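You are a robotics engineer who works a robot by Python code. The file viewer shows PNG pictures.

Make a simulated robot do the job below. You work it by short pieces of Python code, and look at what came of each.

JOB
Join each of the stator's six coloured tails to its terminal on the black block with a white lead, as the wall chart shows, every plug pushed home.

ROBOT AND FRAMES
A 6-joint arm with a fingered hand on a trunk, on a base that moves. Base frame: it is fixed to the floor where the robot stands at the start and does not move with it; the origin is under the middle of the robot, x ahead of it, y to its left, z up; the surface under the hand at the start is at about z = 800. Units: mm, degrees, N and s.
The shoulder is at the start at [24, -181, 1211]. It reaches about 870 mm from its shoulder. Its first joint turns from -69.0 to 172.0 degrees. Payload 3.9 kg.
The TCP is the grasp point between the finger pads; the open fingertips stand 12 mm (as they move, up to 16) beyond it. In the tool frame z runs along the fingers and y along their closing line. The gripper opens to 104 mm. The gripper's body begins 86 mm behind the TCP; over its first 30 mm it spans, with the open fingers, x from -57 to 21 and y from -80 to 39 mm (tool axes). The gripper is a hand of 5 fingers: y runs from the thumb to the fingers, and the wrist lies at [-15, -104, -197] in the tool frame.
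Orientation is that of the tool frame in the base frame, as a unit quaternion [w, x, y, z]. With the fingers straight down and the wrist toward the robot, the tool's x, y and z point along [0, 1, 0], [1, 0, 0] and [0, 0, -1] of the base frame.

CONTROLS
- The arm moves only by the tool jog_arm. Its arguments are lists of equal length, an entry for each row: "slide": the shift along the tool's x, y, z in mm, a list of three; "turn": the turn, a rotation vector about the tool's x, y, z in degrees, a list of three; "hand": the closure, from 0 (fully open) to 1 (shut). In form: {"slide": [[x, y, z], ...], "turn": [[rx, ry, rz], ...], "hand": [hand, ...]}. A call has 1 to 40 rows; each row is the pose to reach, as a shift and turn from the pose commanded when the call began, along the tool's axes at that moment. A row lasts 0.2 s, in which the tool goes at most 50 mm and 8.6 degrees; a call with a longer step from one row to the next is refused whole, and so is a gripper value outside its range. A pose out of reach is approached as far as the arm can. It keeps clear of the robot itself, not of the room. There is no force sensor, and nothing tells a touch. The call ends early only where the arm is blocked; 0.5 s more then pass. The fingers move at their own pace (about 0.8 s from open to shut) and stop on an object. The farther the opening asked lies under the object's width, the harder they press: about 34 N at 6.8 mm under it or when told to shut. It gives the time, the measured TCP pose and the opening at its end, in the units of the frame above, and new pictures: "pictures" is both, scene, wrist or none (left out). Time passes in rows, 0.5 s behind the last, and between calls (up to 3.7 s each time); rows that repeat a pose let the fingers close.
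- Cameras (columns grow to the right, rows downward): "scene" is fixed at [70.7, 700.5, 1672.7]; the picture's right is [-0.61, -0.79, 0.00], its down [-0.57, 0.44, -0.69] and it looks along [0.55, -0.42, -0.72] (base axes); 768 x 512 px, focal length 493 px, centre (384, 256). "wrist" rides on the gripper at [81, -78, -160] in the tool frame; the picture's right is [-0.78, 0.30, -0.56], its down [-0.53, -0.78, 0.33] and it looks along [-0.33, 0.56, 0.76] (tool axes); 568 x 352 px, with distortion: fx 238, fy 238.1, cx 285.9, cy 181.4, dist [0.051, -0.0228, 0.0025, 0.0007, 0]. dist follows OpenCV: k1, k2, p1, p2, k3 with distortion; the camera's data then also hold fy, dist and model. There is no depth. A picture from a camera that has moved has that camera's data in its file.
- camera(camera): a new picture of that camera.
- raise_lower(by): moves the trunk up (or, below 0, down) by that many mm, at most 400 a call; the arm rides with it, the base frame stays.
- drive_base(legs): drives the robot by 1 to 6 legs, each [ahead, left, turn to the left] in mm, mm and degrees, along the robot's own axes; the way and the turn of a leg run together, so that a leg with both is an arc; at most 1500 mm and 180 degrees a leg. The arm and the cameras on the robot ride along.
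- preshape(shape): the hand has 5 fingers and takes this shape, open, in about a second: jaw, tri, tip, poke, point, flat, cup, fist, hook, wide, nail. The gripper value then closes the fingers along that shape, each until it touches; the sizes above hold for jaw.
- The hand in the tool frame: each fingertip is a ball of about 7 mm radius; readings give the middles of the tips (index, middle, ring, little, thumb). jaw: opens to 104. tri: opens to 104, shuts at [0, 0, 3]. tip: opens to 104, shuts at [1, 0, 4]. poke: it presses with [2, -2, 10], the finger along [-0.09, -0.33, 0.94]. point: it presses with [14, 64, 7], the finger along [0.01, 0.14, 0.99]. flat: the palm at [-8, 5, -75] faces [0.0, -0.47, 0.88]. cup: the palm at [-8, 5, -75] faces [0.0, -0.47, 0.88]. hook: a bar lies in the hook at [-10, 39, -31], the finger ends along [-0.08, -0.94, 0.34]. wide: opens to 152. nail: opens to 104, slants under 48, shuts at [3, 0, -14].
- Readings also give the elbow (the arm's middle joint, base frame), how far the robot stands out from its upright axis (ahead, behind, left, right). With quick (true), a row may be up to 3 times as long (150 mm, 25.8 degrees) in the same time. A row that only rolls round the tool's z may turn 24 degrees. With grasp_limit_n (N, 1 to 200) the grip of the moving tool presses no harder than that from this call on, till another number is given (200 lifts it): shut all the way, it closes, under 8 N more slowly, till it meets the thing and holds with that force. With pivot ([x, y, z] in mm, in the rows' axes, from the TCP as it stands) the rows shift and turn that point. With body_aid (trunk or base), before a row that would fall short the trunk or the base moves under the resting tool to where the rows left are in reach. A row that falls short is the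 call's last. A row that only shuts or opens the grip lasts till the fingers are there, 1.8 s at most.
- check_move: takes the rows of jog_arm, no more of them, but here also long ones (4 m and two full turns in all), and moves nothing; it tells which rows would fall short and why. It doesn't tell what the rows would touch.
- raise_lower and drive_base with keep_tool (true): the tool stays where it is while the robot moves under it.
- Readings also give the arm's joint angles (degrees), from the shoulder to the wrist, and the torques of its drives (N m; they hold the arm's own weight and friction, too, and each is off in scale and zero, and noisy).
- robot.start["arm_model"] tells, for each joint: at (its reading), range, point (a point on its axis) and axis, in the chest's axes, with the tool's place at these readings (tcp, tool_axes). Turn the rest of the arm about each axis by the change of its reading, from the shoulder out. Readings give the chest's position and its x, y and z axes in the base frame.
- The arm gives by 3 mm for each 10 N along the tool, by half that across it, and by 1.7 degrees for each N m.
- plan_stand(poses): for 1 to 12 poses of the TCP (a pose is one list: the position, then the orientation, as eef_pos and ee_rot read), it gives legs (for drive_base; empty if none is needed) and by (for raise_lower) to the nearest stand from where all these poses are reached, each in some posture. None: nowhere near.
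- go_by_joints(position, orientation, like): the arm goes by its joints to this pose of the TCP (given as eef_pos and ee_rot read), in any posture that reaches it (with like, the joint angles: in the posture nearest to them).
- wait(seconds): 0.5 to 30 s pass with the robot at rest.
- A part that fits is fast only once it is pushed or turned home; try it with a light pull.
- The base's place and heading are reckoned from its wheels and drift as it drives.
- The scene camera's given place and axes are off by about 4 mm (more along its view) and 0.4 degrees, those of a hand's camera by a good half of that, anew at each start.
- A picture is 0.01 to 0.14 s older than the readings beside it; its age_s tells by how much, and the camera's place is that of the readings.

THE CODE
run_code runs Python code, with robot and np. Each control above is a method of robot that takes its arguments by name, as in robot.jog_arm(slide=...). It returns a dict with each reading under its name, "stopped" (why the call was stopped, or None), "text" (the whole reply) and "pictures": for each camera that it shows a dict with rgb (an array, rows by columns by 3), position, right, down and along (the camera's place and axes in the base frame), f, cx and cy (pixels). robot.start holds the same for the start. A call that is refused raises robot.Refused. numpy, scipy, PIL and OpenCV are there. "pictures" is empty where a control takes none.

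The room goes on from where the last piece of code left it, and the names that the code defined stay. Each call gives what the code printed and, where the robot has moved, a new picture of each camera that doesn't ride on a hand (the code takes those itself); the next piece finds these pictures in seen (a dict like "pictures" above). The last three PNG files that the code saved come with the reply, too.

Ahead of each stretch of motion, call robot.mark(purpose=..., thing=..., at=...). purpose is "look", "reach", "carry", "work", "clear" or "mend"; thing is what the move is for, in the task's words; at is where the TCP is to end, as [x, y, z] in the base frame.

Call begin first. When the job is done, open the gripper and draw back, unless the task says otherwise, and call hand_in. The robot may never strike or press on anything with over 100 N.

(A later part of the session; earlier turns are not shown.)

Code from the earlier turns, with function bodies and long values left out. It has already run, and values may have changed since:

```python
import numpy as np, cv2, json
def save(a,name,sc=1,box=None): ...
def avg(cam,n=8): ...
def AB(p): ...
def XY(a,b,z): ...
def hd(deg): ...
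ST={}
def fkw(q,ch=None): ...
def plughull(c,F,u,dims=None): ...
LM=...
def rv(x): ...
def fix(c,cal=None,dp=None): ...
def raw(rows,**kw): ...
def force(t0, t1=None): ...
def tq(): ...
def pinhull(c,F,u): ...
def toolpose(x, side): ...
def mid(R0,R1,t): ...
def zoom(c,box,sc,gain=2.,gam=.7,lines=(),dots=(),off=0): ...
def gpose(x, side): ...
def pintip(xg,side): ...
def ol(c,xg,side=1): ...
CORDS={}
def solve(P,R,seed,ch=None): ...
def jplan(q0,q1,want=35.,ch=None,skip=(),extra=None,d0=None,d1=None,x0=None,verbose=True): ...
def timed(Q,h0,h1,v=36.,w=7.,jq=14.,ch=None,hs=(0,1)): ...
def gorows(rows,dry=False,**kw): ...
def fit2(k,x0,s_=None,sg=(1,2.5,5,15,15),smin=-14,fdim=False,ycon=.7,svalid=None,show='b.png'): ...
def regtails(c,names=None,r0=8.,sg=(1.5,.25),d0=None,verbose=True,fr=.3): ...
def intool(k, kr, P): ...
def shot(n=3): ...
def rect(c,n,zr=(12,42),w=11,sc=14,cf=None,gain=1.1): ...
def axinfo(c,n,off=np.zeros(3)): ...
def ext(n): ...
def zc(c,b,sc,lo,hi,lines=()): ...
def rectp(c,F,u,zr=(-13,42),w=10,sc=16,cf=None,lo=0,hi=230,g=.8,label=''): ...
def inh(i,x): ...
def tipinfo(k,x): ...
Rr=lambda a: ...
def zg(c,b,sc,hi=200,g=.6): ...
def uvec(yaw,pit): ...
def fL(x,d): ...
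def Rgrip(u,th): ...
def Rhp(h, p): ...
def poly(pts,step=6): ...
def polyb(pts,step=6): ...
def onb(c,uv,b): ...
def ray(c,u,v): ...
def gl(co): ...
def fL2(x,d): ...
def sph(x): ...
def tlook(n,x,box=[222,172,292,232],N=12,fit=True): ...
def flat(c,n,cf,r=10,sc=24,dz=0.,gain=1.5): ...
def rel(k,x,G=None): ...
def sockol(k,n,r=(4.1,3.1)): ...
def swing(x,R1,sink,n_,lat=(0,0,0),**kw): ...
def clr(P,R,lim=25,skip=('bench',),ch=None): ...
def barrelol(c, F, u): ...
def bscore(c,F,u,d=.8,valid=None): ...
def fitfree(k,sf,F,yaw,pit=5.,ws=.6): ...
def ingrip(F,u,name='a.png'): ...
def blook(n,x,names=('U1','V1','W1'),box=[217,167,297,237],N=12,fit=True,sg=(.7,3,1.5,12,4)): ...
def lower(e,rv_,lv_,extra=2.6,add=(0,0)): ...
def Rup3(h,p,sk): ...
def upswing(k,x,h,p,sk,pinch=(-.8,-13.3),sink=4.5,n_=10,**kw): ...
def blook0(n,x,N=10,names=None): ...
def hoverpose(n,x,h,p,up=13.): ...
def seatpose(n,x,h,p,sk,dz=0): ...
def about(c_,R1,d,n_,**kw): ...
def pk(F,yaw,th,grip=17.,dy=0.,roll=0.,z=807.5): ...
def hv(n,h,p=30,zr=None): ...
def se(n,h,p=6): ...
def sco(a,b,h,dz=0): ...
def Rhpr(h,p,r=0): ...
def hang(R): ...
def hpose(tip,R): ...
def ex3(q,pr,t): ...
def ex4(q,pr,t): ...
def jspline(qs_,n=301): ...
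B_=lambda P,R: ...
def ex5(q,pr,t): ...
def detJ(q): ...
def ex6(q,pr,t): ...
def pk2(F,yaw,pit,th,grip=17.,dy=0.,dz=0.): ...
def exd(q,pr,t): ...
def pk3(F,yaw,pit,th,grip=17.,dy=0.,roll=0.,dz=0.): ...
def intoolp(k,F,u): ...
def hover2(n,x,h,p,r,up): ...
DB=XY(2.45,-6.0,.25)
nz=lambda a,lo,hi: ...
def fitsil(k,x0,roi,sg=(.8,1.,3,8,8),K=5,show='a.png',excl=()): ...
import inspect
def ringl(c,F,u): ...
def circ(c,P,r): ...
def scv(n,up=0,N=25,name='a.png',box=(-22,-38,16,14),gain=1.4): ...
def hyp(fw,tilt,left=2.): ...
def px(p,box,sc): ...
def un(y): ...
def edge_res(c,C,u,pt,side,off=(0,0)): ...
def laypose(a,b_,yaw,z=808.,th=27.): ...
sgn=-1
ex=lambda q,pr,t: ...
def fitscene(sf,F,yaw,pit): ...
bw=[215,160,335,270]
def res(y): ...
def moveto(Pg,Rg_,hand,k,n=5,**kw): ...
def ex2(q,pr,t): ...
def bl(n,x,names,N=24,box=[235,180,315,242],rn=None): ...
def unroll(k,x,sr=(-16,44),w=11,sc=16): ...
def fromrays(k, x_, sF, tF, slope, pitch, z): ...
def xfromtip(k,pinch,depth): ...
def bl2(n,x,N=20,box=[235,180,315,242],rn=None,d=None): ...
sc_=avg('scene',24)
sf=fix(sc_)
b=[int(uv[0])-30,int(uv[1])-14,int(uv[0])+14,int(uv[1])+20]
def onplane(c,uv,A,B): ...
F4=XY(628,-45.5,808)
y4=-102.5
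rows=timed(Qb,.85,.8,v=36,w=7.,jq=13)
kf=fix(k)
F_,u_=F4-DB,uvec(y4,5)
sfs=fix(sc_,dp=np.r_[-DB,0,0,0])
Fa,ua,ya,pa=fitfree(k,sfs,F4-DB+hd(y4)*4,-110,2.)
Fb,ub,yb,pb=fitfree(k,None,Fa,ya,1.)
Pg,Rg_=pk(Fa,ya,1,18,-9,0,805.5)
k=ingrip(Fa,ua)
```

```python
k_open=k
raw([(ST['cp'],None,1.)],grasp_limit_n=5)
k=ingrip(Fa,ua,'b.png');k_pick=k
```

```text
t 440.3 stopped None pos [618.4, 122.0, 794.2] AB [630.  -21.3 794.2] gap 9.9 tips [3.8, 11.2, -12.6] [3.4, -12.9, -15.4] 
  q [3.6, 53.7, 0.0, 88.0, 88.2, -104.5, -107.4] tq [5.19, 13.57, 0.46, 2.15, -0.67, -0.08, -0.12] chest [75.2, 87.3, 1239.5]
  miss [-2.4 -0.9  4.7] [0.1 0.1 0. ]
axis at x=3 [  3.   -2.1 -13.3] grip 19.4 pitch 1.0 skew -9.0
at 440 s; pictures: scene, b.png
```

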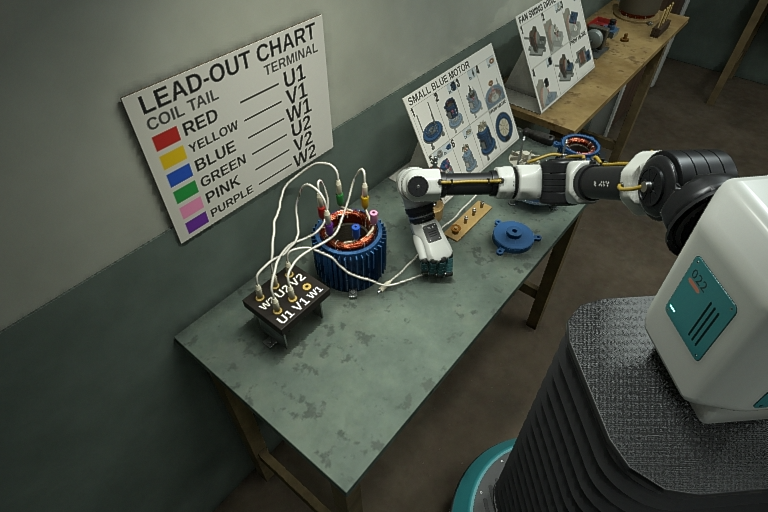

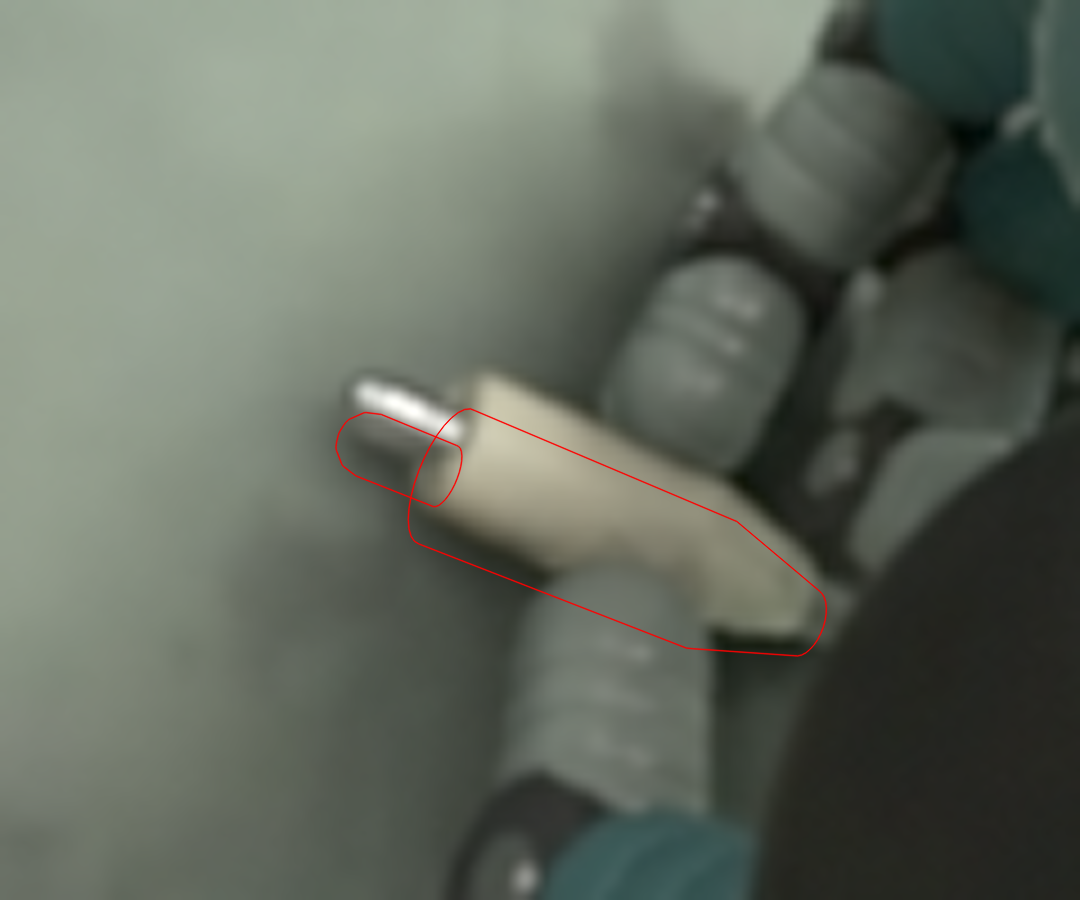

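```python
xh=np.array([-1.,-14.5,19.5,2.,-4.])
V2c=CORDS.pop('V2')
Ph,Rh=hover2('pink',xh,-28,34,-8,16);Ph=Ph-DB
q0=solve(ST['cp'],ST['cR'],ST['q']);q1=B_(Ph,Rh)
Rt=Rhpr(-30,26,-6);Pt=LM['pink']-DB+XY(-2,0,92)-Rt@pintip(xh,1);qt=solve(Pt,Rt,q1);print(q0,qt,q1,clr(Pt,Rt,lim=30))
Ft,ut=toolpose(gpose(xh,1),1);rear=Ft-36.7*ut;tipt=pintip(xh,1);v2t=LM['V2']+[0,0,37]-DB
def ex3(q,pr,t):
    T=AB(pr[0]+pr[1]@tipt);dd=max(np.hypot(T[0]-792,T[1]-102)-83,T[2]-990)
    return [150*max(0,.12-sgn*detJ(q)),max(0,30-dd)*.7,max(0,np.linalg.norm(pr[0]+pr[1]@rear-v2t)-352)]
Qb=jplan(q0,qt,want=35,extra=ex3,d0=XY(0,.15,1),d1=XY(1,.3,.1))
Qs=jspline([Qb[i] for i in(0,25,50,80,110,140,170,195)]+[solve(.5*(Pt+Ph)+XY(2,0,8),mid(Rt,Rh,.5),qt),q1])
rows=timed(Qs,1.,1.,v=30,w=6.,jq=11)
Q=gorows(rows,dry=True)
for p,R,_ in rows[::2]:print(AB(p+R@tipt).round(0),AB(R@ut*100).round(0),round(np.linalg.norm(p+R@rear-v2t)))
```

```text
[   5.4   51.8   85.7   86.  -105.8 -108.6] [ 15.   37.7 127.   -3.  -86.3 -35.5] [  5.   43.2 122.9   4.8 -76.2 -26.1] (16, {})
via [-11.   7.  22.   9. -10.   5.  -1.  12.  29.  -1. -14.   1.] cost 8.8
rows 27 err 0 maxstep 5.7 margin 8.0 body 42.2 22 min|q6| 76.0 minq4 87.0 end [  5.   43.2 122.9   4.8 -76.2 -26.1]
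  near: {'bench': (-4, 'itip', 0), 'cord L6': (6, 'iDIP', 26)}
every row is in reach
fingertips at the last pose, as now bent (base frame): [[721.0, 257.0, 1023.0], [697.0, 251.0, 1054.0], [699.0, 248.0, 1073.0], [701.0, 248.0, 1086.0], [715.0, 234.0, 1028.0]]
[622. -51. 806.] [-35. -94.  -1.] 351
[624. -45. 828.] [-34. -94.   6.] 339
[632. -32. 859.] [-38. -92.   8.] 316
[643. -17. 891.] [-44. -90.   3.] 290
[654.  -2. 923.] [-50. -86.  -7.] 268
[664.  13. 954.] [-56. -81. -20.] 252
[674.  27. 983.] [-59. -73. -35.] 244
[ 684.   39. 1010.] [-60. -62. -51.] 244
[ 694.   50. 1034.] [-58. -49. -65.] 251
[ 705.   59. 1055.] [-55. -33. -76.] 260
[ 719.   69. 1071.] [-50. -16. -85.] 268
[ 736.   78. 1075.] [-45.   2. -89.] 268
[ 741.   80. 1023.] [-53.   6. -85.] 233
[ 740.   80. 1001.] [-55.   6. -83.] 222
at 440 s; pictures: scene
```

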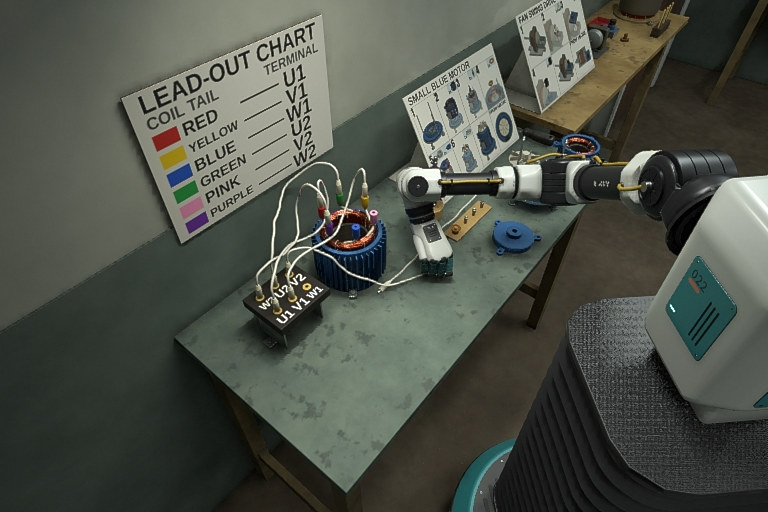

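```python
vias=[(25,(624,-45,840)),(65,(630,-35,920)),(105,(645,-15,1005)),(140,(672,15,1068)),(175,(712,55,1092))]
qs=[q0];qp=q0
for i,T in vias:
    R=fkw(Qb[i],ST['ch'])[1];qp=solve(XY(*T)-R@tipt,R,Qb[i]);qs.append(qp)
Rm=mid(Rt,Rh,.3);qs+=[solve(XY(737,77,1062)-Rm@tipt,Rm,qt),q1]
Qs=jspline(qs);rows=timed(Qs,1.,1.,v=30,w=6.,jq=11)
Q=gorows(rows,dry=True);print(min(sgn*detJ(q) for q in Qs))
for p,R,_ in rows[::2]:print(AB(p+R@tipt).round(0),AB(R@ut*100).round(0),round(np.linalg.norm(p+R@rear-v2t)))
```

```text
IK fail 43.18162698992638
IK fail 54.21831159024688
rows 28 err 0 maxstep 14.4 margin -3.0 body 41.5 25 min|q6| 76.0 minq4 87.0 end [  5.   43.2 122.9   4.8 -76.2 -26.1]
  near: {'bench': (-4, 'itip', 0), 'cord L6': (6, 'iDIP', 27)}
would fall short: row 8, 9, 10, 11, 12, 13, 14, 15, 16, 17, 18, 19, 20, 21, 22, 23, 24, 25, 26, 27, 28 (row 8: the arm can't take that pose from this posture; short by 26.0 mm and 6.0 degrees; another posture of the arm reaches the last pose; with body_aid the robot looks for a place from which the rows are in reach)
fingertips at the last pose, as now bent (base frame): [[721.0, 257.0, 1023.0], [697.0, 251.0, 1054.0], [699.0, 248.0, 1073.0], [701.0, 248.0, 1086.0], [715.0, 234.0, 1028.0]]
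-0.15884877639805092
[622. -50. 807.] [-35. -94.  -0.] 351
[623. -46. 833.] [-34. -94.   6.] 339
[627. -43. 873.] [-37. -92.   7.] 324
[630. -36. 916.] [-44. -90.   3.] 310
[626. -11. 959.] [-52. -85.  -6.] 291
[622.  22. 995.] [-57. -80. -19.] 275
[ 643.   21. 1027.] [-58. -74. -34.] 277
[ 646.   25. 1046.] [-63. -65. -42.] 284
[ 644.   38. 1060.] [-69. -50. -52.] 288
[ 669.   42. 1073.] [-65. -37. -66.] 291
[ 701.   50. 1088.] [-55. -25. -79.] 293
[ 728.   64. 1089.] [-47.  -9. -88.] 285
[ 738.   80. 1049.] [-48.   8. -87.] 250
[ 740.   80. 1006.] [-55.   6. -84.] 224
at 440 s; pictures: scene
```

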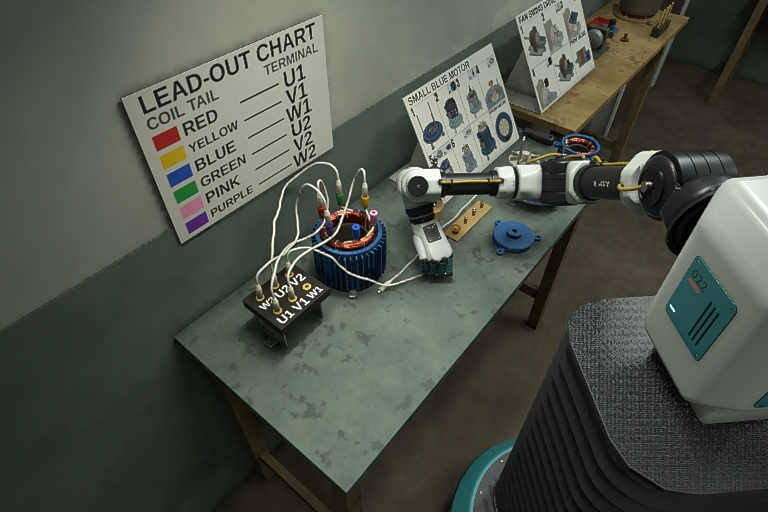

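```python
Pt=LM['pink']-DB+XY(-8,-4,105)-Rt@pintip(xh,1);qt=solve(Pt,Rt,q1)
def ex4(q,pr,t):
    T=AB(pr[0]+pr[1]@tipt)
    return ex3(q,pr,t)+[.5*max(0,T[0]-(640+1.1*max(0,T[2]-1000)+.05*(T[2]-800)))]
Qb=jplan(q0,qt,want=35,extra=ex4,d0=XY(0,.15,1),d1=XY(1,.5,-.1))
Qs=jspline([Qb[i] for i in(0,25,50,80,110,140,170,192)]+[solve(XY(739,79,1058)-Rm@tipt,Rm,qt),q1])
rows=timed(Qs,1.,1.,v=30,w=6.,jq=11)
Q=gorows(rows,dry=True);print(min(sgn*detJ(q) for q in Qs))
for p,R,_ in rows[::2]:print(AB(p+R@tipt).round(0),AB(R@ut*100).round(0),round(np.linalg.norm(p+R@rear-v2t)))
```

```text
via [-15.  13.  30.  16.  -3.  21.   2.  12.  32.  -5. -23.  15.] cost 11.0
rows 27 err 0 maxstep 6.5 margin 8.0 body 42.5 24 min|q6| 76.0 minq4 87.0 end [  5.   43.2 122.9   4.8 -76.3 -26.1]
  near: {'bench': (-3, 'itip', 0), 'cord L6': (6, 'iDIP', 26)}
every row is in reach
fingertips at the last pose, as now bent (base frame): [[721.0, 257.0, 1023.0], [697.0, 251.0, 1054.0], [699.0, 248.0, 1073.0], [701.0, 248.0, 1086.0], [715.0, 234.0, 1028.0]]
0.11893934173353073
[622. -50. 807.] [-36. -93.  -0.] 351
[620. -43. 836.] [-38. -92.   7.] 337
[620. -30. 871.] [-44. -89.  10.] 318
[626. -16. 905.] [-51. -86.   5.] 297
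[633.  -2. 937.] [-58. -81.  -5.] 279
[641.  11. 967.] [-63. -75. -19.] 267
[651.  23. 996.] [-66. -66. -34.] 263
[ 662.   33. 1023.] [-67. -56. -50.] 265
[ 673.   43. 1048.] [-64. -42. -64.] 273
[ 688.   52. 1069.] [-59. -27. -76.] 282
[ 706.   62. 1087.] [-52. -11. -85.] 288
[ 734.   77. 1075.] [-45.   4. -89.] 270
[ 742.   80. 1022.] [-52.   6. -85.] 233
[ 740.   80. 1001.] [-55.   6. -83.] 222
at 440 s; pictures: scene
```

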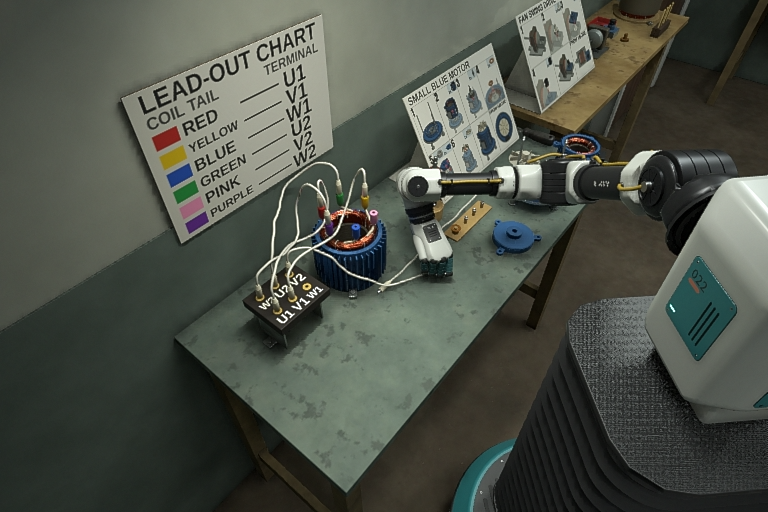

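```python
robot.mark(purpose='carry',thing='free plug of the V2 lead to the pink tail',at=Ph.tolist())
gorows([(ST['cp'].copy(),ST['cR'].copy(),1.)]+rows,grasp_limit_n=15)
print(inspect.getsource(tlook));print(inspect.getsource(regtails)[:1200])
k=shot(24);save(zoom(k,[0,0,568,352],3,gain=1.2),'a.png')
sc_=avg('scene',12);sf=fix(sc_);save(zoom(sc_,[235,120,445,330],6,gain=1.1,gam=.9),'b.png')
```

```text
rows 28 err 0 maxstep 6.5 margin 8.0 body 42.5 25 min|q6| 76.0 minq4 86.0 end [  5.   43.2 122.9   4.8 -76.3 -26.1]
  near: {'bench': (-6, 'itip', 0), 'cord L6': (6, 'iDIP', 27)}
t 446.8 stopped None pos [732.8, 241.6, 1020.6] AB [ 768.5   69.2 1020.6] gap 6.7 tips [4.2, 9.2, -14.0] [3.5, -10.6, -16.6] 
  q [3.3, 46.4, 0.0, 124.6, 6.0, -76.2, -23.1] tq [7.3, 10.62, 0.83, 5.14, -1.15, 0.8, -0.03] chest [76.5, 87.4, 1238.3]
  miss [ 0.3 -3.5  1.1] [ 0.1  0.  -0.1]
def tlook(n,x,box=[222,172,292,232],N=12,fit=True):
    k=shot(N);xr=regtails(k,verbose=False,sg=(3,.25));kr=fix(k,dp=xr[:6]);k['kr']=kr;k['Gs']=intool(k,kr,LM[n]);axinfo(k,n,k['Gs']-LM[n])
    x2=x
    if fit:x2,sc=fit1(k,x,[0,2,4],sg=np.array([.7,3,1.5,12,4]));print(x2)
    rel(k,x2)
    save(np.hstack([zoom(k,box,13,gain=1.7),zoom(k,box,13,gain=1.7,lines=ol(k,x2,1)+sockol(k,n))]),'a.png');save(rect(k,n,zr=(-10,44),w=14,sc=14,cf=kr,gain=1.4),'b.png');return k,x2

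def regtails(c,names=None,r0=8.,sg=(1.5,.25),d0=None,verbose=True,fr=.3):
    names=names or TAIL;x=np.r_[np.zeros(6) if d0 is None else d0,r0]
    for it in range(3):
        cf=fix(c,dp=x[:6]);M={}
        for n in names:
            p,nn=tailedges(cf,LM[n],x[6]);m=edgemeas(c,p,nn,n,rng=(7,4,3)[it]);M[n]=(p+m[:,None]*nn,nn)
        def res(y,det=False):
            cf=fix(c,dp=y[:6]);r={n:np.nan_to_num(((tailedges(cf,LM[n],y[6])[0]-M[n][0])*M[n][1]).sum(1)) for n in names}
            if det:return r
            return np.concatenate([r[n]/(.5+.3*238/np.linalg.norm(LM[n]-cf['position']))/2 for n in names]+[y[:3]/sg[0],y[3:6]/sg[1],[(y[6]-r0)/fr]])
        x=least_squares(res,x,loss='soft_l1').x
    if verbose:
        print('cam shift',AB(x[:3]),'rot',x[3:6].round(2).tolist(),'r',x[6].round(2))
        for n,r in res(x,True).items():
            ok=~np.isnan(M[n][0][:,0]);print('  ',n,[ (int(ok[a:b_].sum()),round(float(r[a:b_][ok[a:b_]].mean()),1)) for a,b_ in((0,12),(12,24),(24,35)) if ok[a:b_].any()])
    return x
at 447 s; pictures: scene, a.png, b.png
```

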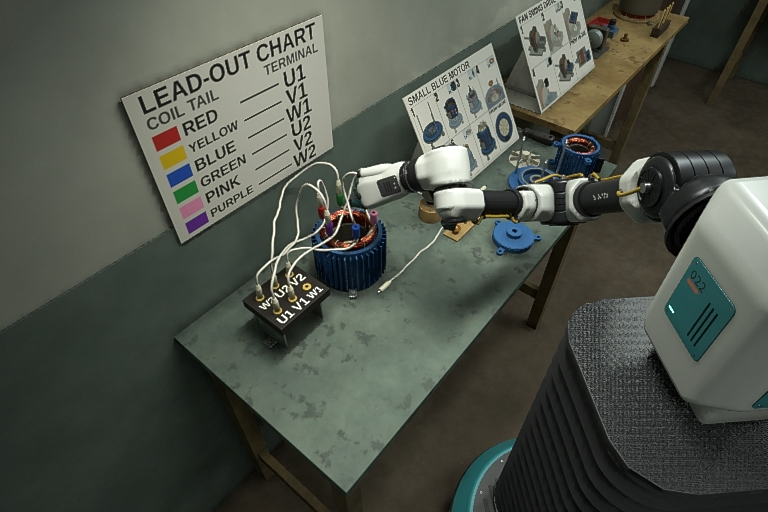

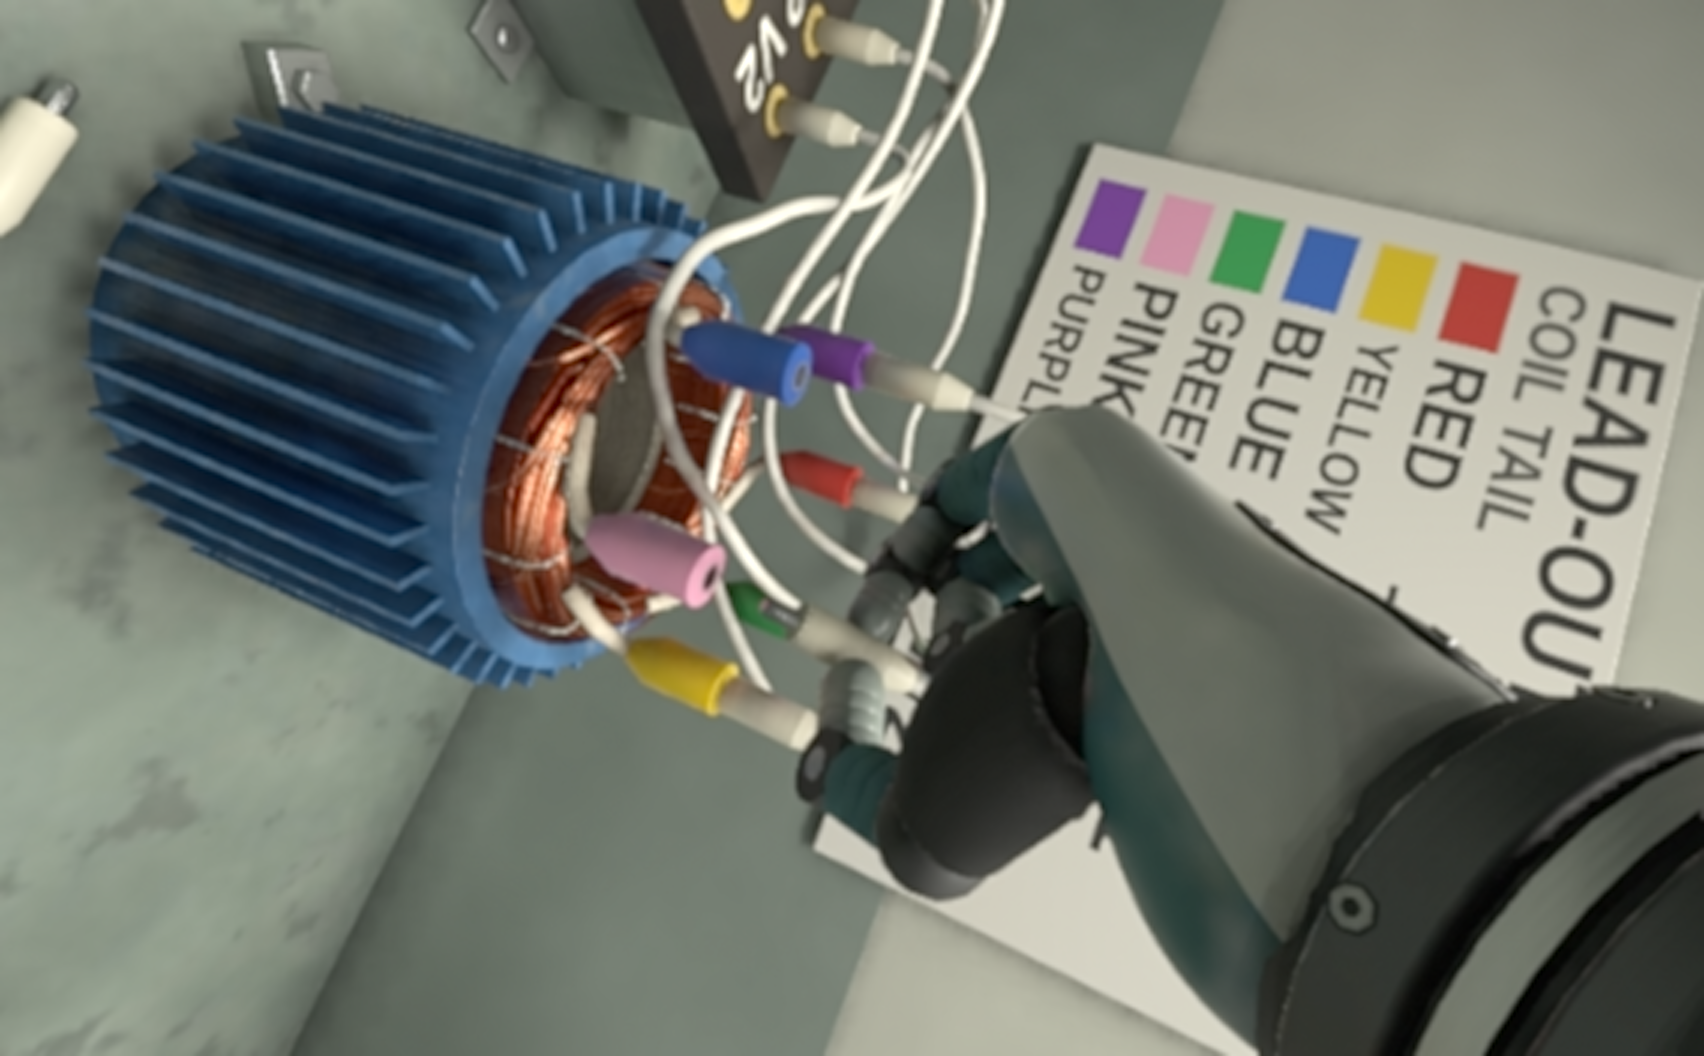

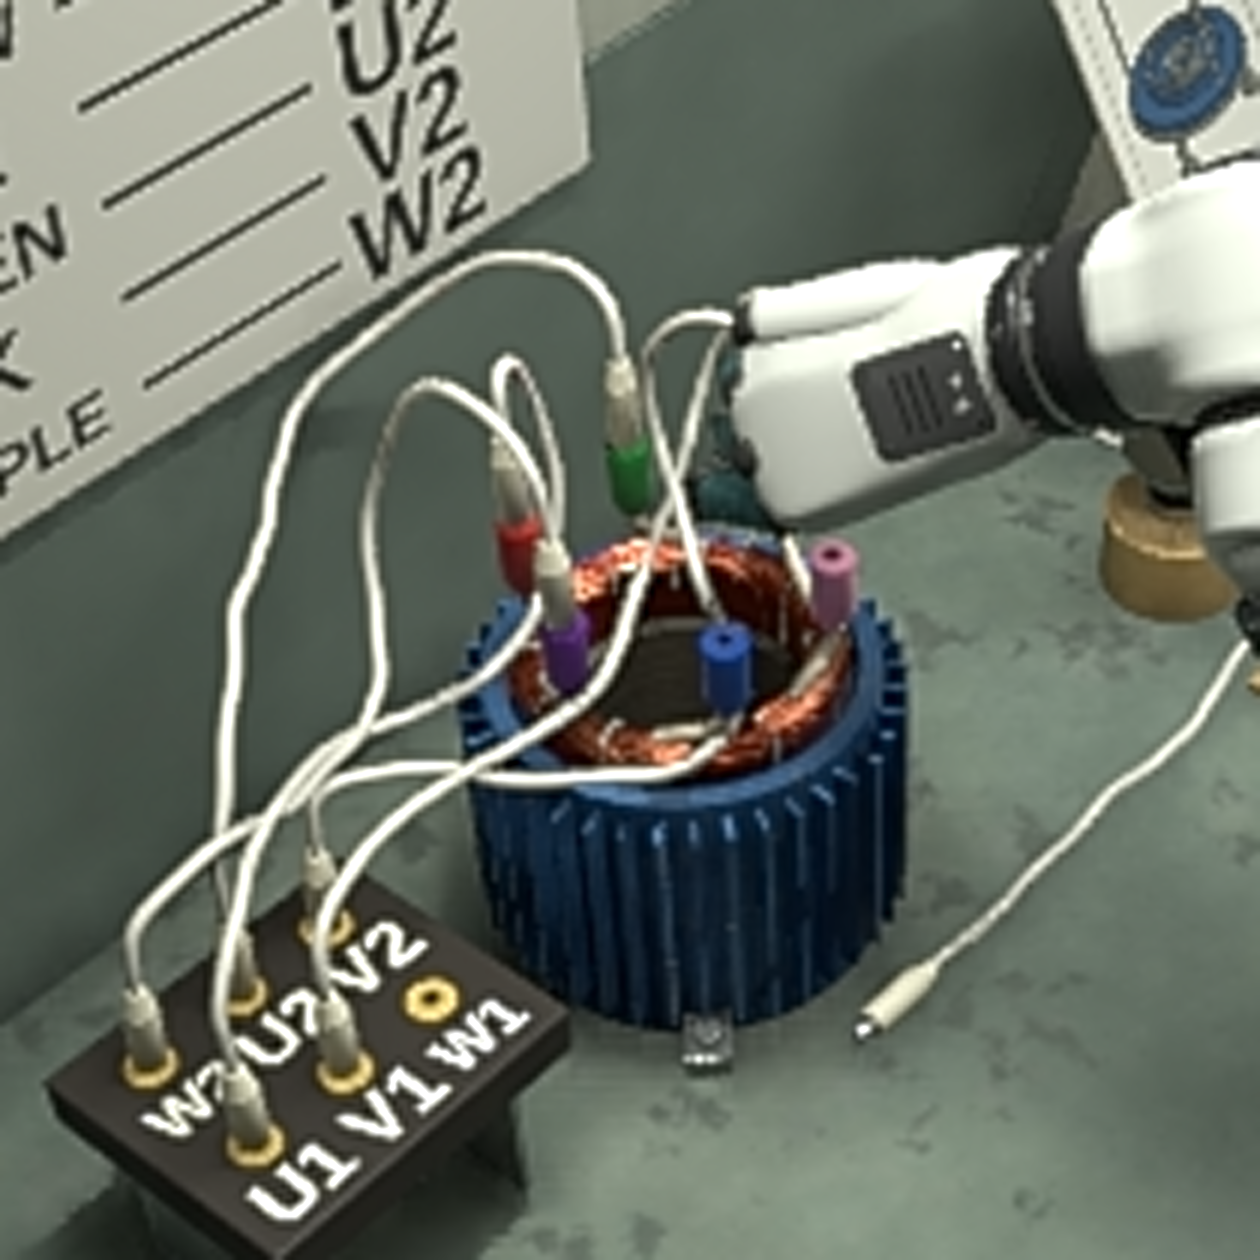

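```python
def tl(n,x,N=24,box=[222,175,312,240],names=None,shot_=None):
    k=shot_ or shot(N);xr=regtails(k,names=names,verbose=False,sg=(4,.25),d0=np.r_[DB,0,0,0]);kr=fix(k,dp=xr[:6]);k['kr']=kr;k['Gs']=intool(k,kr,LM[n]);print('reg',AB(xr[:3]),xr[3:].round(2));axinfo(k,n,k['Gs']-LM[n]);rel(k,x)
    save(np.hstack([zoom(k,box,10,gain=1.3),zoom(k,box,10,gain=1.3,lines=ol(k,x,1)+sockol(k,n))]),'a.png');save(rect(k,n,zr=(-10,48),w=14,sc=14,cf=kr,gain=1.3),'b.png');return k
ZR=1.1
y=fit2(k,xh,show='c.png');x2=y[:5]
k=tl('pink',x2,shot_=k)
ims=[]
for c,x_ in((k_open,[-1.3,-15.3,20.1,1.,-7.]),(k_pick,[-.9,-15.5,19.6,1.,-4.]),(k,[-.9,-15.5,19.6,1.,-4.])):
    U,S,T,al=unroll(c,np.array(x_),w=8,sc=20);print(al)
    im=(255*np.clip(U/np.percentile(U,99.5),0,1)**.7).astype(np.uint8).copy()
    for s in range(-10,44,2):cv2.line(im,(int((s+16)*20),0),(int((s+16)*20),12 if s%10 else 25),(255,0,0))
    ims.append(im)
save(np.vstack(ims),'c.png')
```

```text
fit [-1.26, -17.44, 21.08, 4.8, -2.09, 0.0, 0.0, 0.0, 5.74, 9.61, 2.59] sd [0.6, 1.1, 0.4, 1.1, 0.8] cost 128.9 tip [ 33.6  -2.4 -14.9]
reg [ 1.1 -4.6  0.7] [ 0.1 -0.1 -0.   7.8]
# 193 axis at x=3 [  3.   -3.8 -31.7] tips [4.2, 9.2, -14.0] [3.5, -10.6, -16.6] pinch h 52.2 rigid-cmd [-1.2 -3.5  1. ]
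tip-lip ray,left,z [-2.7 -1.1 16. ] slope 0.41 | if on the lip: ray 50.3 left -1.4
21.382721612039543
20.219899003694323
20.21989900369435
at 447 s; pictures: a.png, b.png, c.png
```

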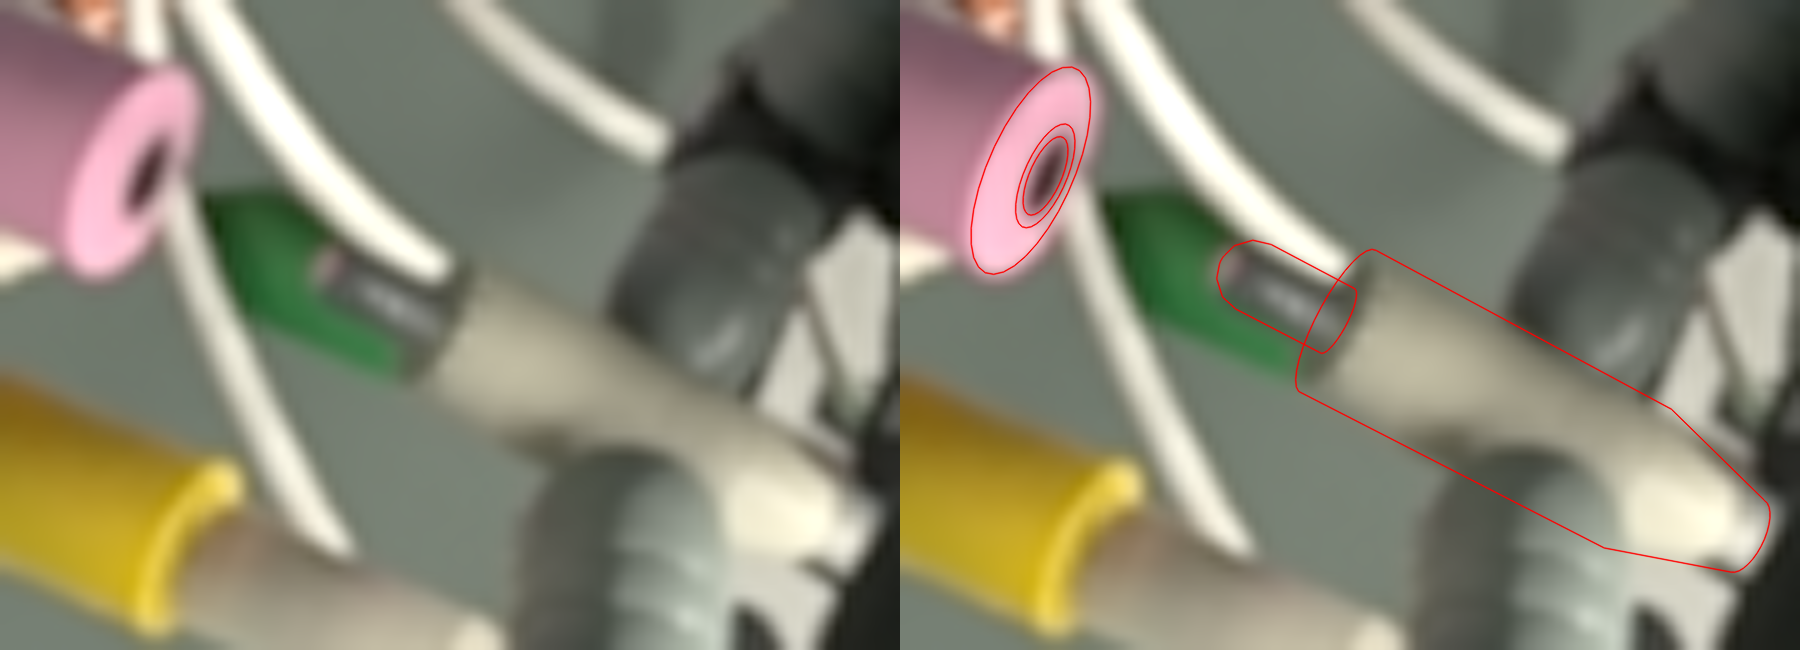

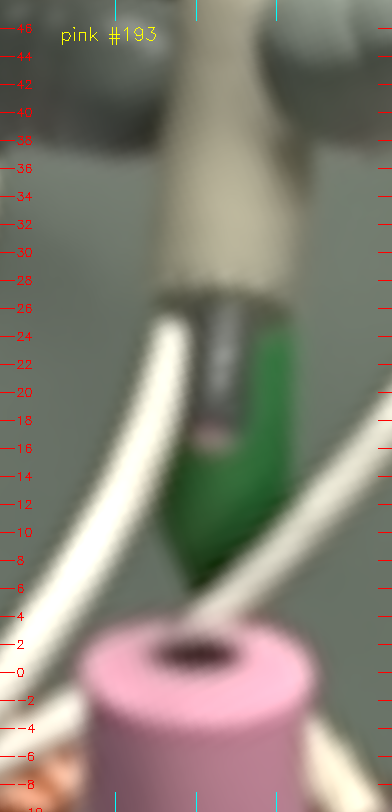

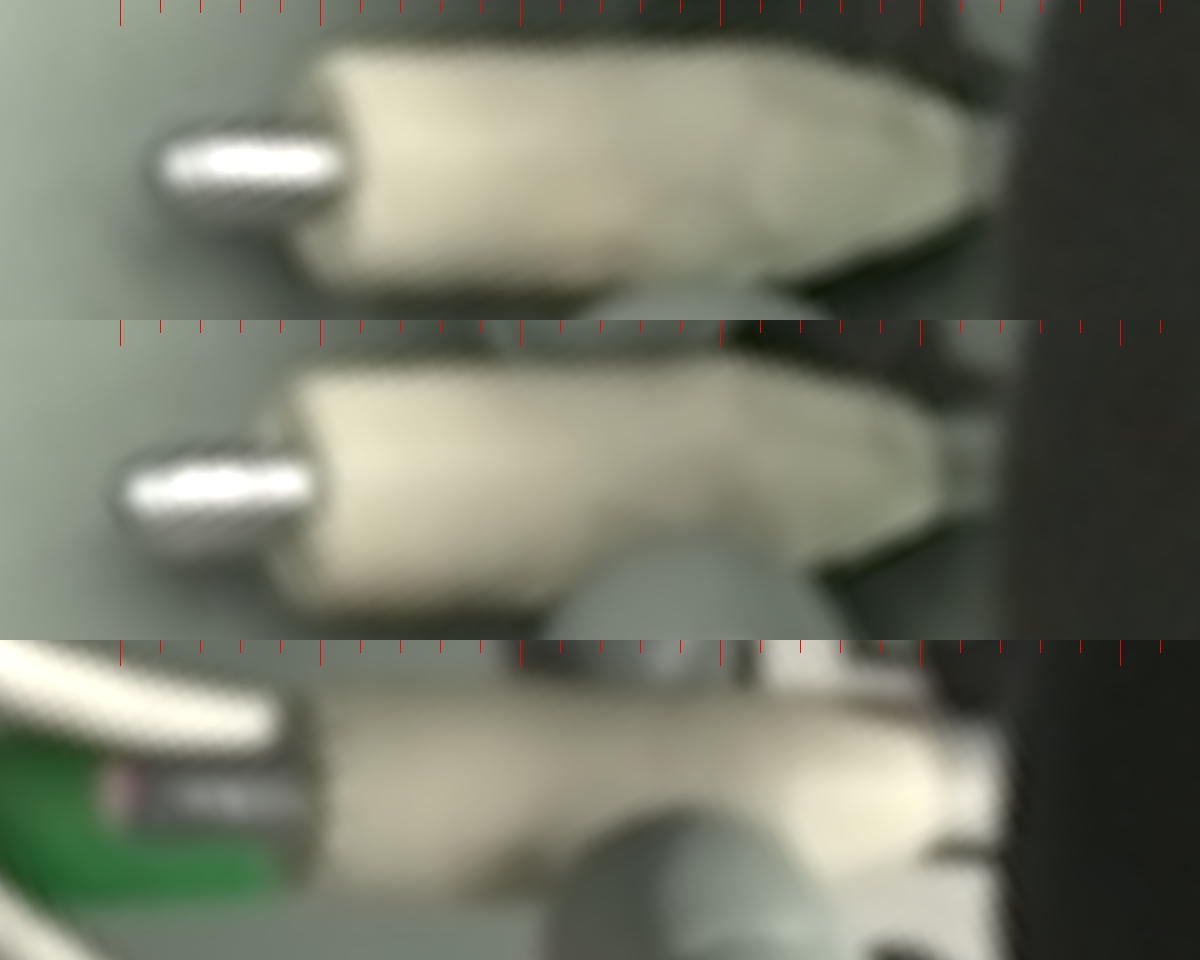

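```python
xh=fromrays(k,[-.9,-15.5,19.6,1.,-4.],-1.7,-.2,0.,1.,-14.);print(xh)
rv_,lv_,e=rel(k,xh)
robot.mark(purpose='work',thing='white lead plug into the pink tail',at=(ST['cp']-e[0]*rv_-[0,0,e[2]]).tolist())
ST['t0']=tq();lower(e,rv_,lv_,extra=-3.2)
k=tl('pink',xh)
```

```text
[  0.1 -14.   20.8   1.   -4. ]
tip-lip ray,left,z [-1.3 -1.4 15.3] slope 0.41 | if on the lip: ray 48.9 left -1.8
t 448.2 stopped None pos [731.7, 245.4, 1007.7] AB [ 768.3   73.2 1007.7] gap 6.7 tips [4.2, 9.2, -14.0] [3.5, -10.6, -16.6] 
  q [3.5, 43.3, 0.0, 123.2, 4.0, -75.1, -25.1] tq [6.54, 10.14, 0.56, 4.78, -1.08, 0.83, -0.01] chest [76.5, 87.5, 1238.3]
  miss [-1.7 -1.4  0.3] [ 0.1  0.  -0.1]
[-0.8 -0.2  1. ]
reg [ 1.7 -5.4  1.8] [ 0.1  0.1 -0.1  7.8]
# 194 axis at x=3 [  3.   -7.2 -31.5] tips [4.2, 9.2, -14.0] [3.5, -10.6, -16.6] pinch h 40.8 rigid-cmd [-1.7 -0.8  1. ]
tip-lip ray,left,z [-0.   1.7  3.6] slope 0.34 | if on the lip: ray 11.9 left 1.8
at 448 s; pictures: scene, a.png, b.png
```

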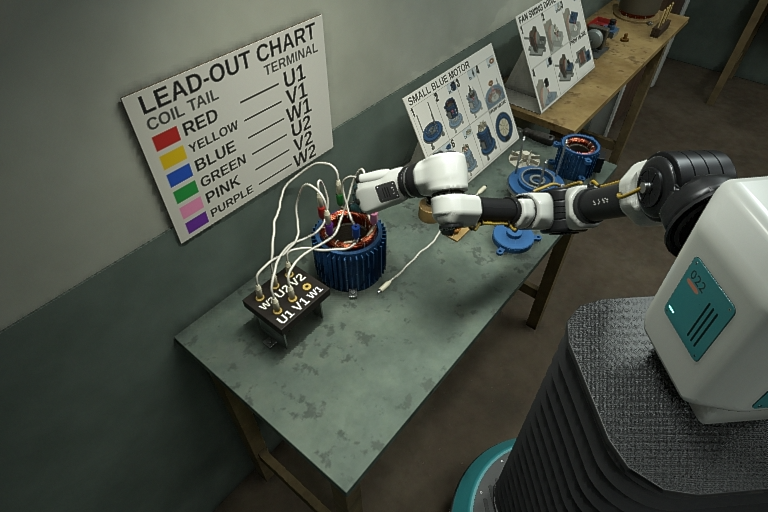

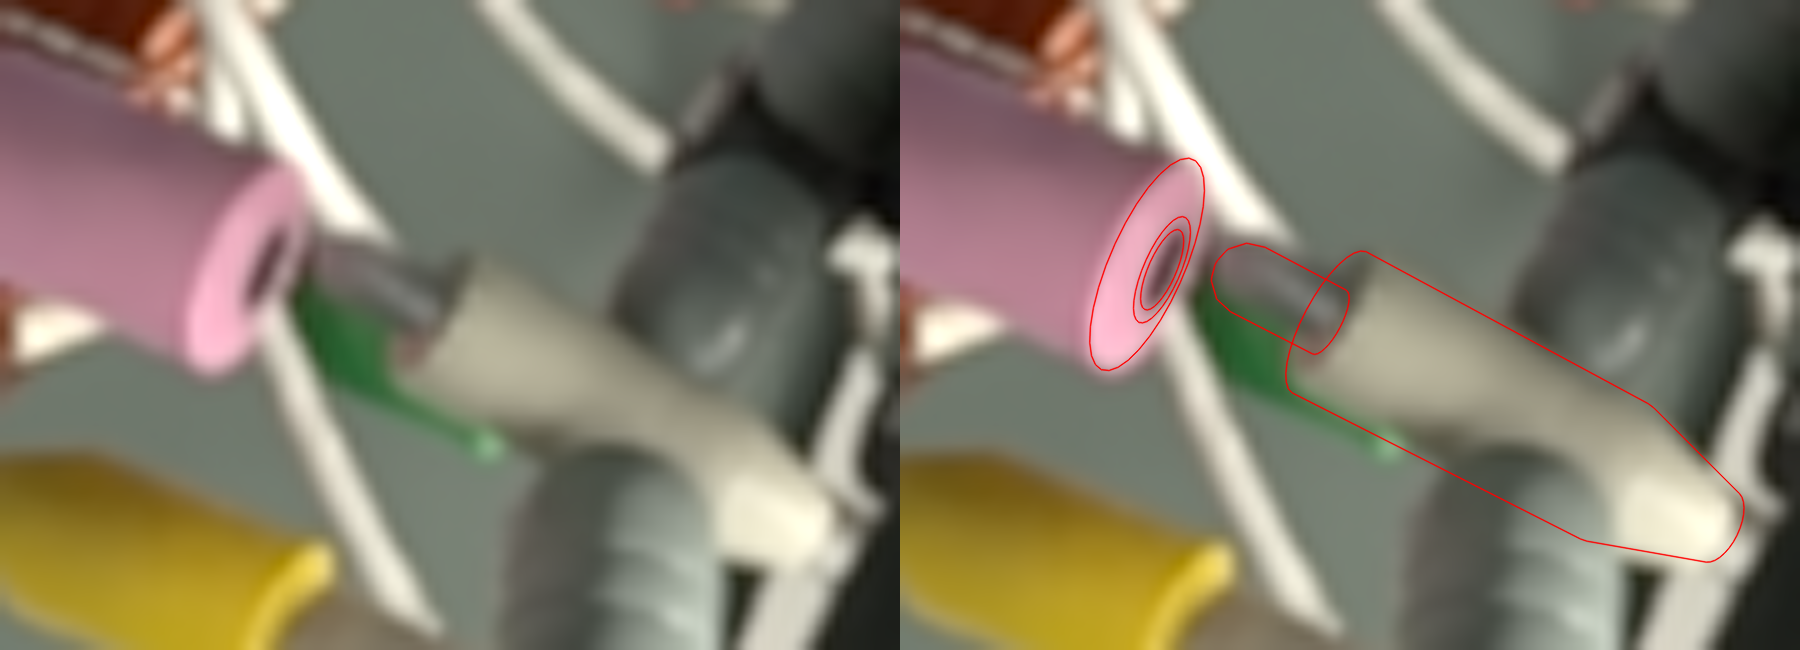

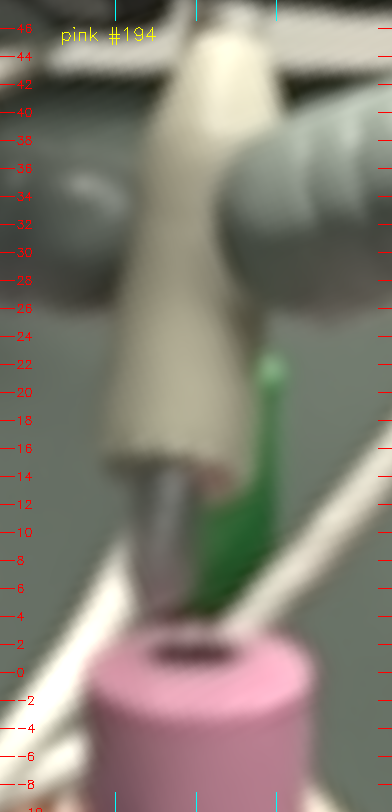

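```python
rv_,lv_,e=rel(k,xh);ST['t0']=tq();p0=ST['cp'].copy();dl=-2.3*lv_-.3*rv_
raw([(p0+dl*a+[0,0,-z],None,1.) for a,z in((.6,.6),(1,1.6),(1,3.6),(1,5.4),(1,6.2))]);print(force(ST['t0']))
k=tl('pink',xh)
```

```text
tip-lip ray,left,z [-0.   1.7  3.6] slope 0.34 | if on the lip: ray 11.9 left 1.8
t 449.4 stopped None pos [732.7, 242.8, 1004.6] AB [ 768.7   70.4 1004.6] gap 6.8 tips [4.2, 9.2, -14.0] [3.8, -11.5, -15.8] 
  q [2.5, 43.8, 0.0, 122.9, 3.8, -74.0, -24.3] tq [5.41, 10.57, 0.47, 4.47, -0.54, 0.85, 0.14] chest [76.2, 87.2, 1238.3]
  miss [-1.  -1.7  3.4] [ 0.1  0.  -0.1]
[-0.2 -1.   2. ]
reg [ 2.2 -4.3  1.2] [ 0.2  0.3 -0.1  7.8]
# 195 axis at x=3 [  3.   -5.2 -32.8] tips [4.2, 9.2, -14.0] [3.8, -11.5, -15.8] pinch h 36.5 rigid-cmd [-1.7 -1.9  3.3]
tip-lip ray,left,z [ 0.  -0.6 -1.2] slope 0.31 | if on the lip: ray -3.7 left -0.6
at 449 s; pictures: scene, a.png, b.png
```

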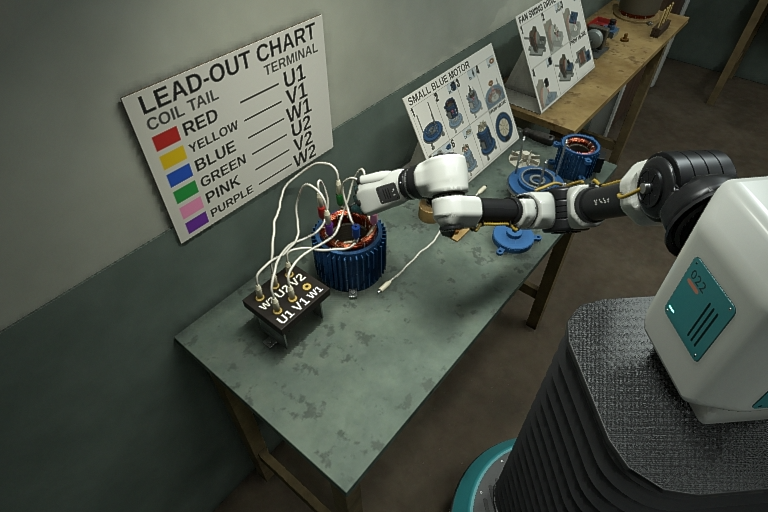

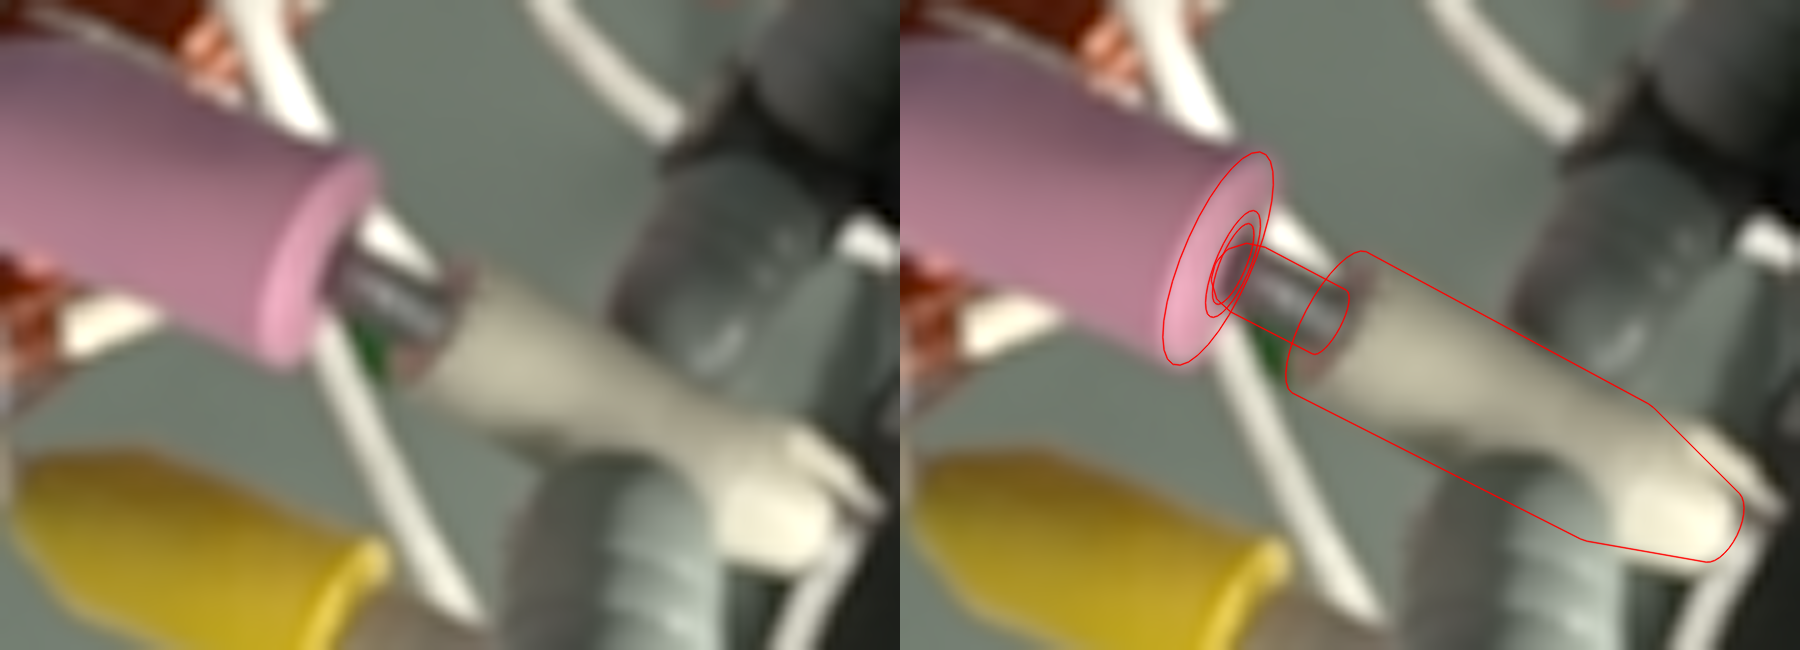

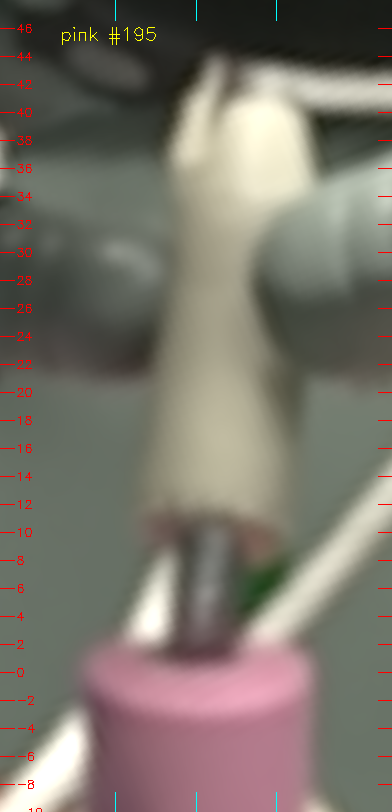

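```python
xt=xfromtip(k,(-.3,-14.4),1.6);print(xt)
P_,R_=seatpose('pink',np.r_[xt[:3],19,-3],-28,19,-3,dz=-3);print(clr(P_,R_,lim=15,skip=('pink',)))
upswing(k,xt,-28,19,-3,pinch=(-.3,-14.4),sink=3.0,n_=8)
xu=np.r_[xt[:3],19,-3]
k=tl('pink',xu);save(np.hstack([rect(k,m,zr=(-10,48),w=14,sc=14,cf=k['kr'],gain=1.3) for m in('pink','yellow','purple')]),'b.png')
```

```text
[ -0.3 -14.4  21.3   1.7  -2. ]
(24, {})
lateral [-7.1  4.5 -0. ]
rows 8 err 0 maxstep 4.9 margin 22.0 body 25.8 7 min|q6| 59.0 minq4 119.0 end [ -2.3  28.  119.1 -28.4 -58.6 -21.3]
  near: {'cord L6': (7, 'iDIP', 0)}
t 451.4 stopped None pos [717.9, 241.1, 1009.7] AB [ 753.9   72.1 1009.7] gap 6.4 tips [4.2, 9.2, -14.0] [2.1, -12.5, -15.0] 
  q [-3.0, 29.6, 0.0, 120.6, -27.4, -59.8, -20.6] tq [3.33, 7.0, 0.69, 4.07, 0.03, 0.4, 0.24] chest [75.7, 88.2, 1236.8]
  miss [-1.  -1.8  4.3] [0.1 0.1 0.2]
[ 7.4 -1.7  4.9]
reg [ 1.4 -4.5  1.6] [ 0.   0.4 -0.1  7.7]
# 196 axis at x=3 [  3.    0.2 -13.8] tips [4.2, 9.2, -14.0] [2.1, -12.5, -15.0] pinch h 25.8 rigid-cmd [-1.8 -1.6  3.6]
tip-lip ray,left,z [-0.8 -0.2 -6. ] slope -0.02 | if on the lip: ray 1465.0 left -1.8
at 451 s; pictures: scene, a.png, b.png
```

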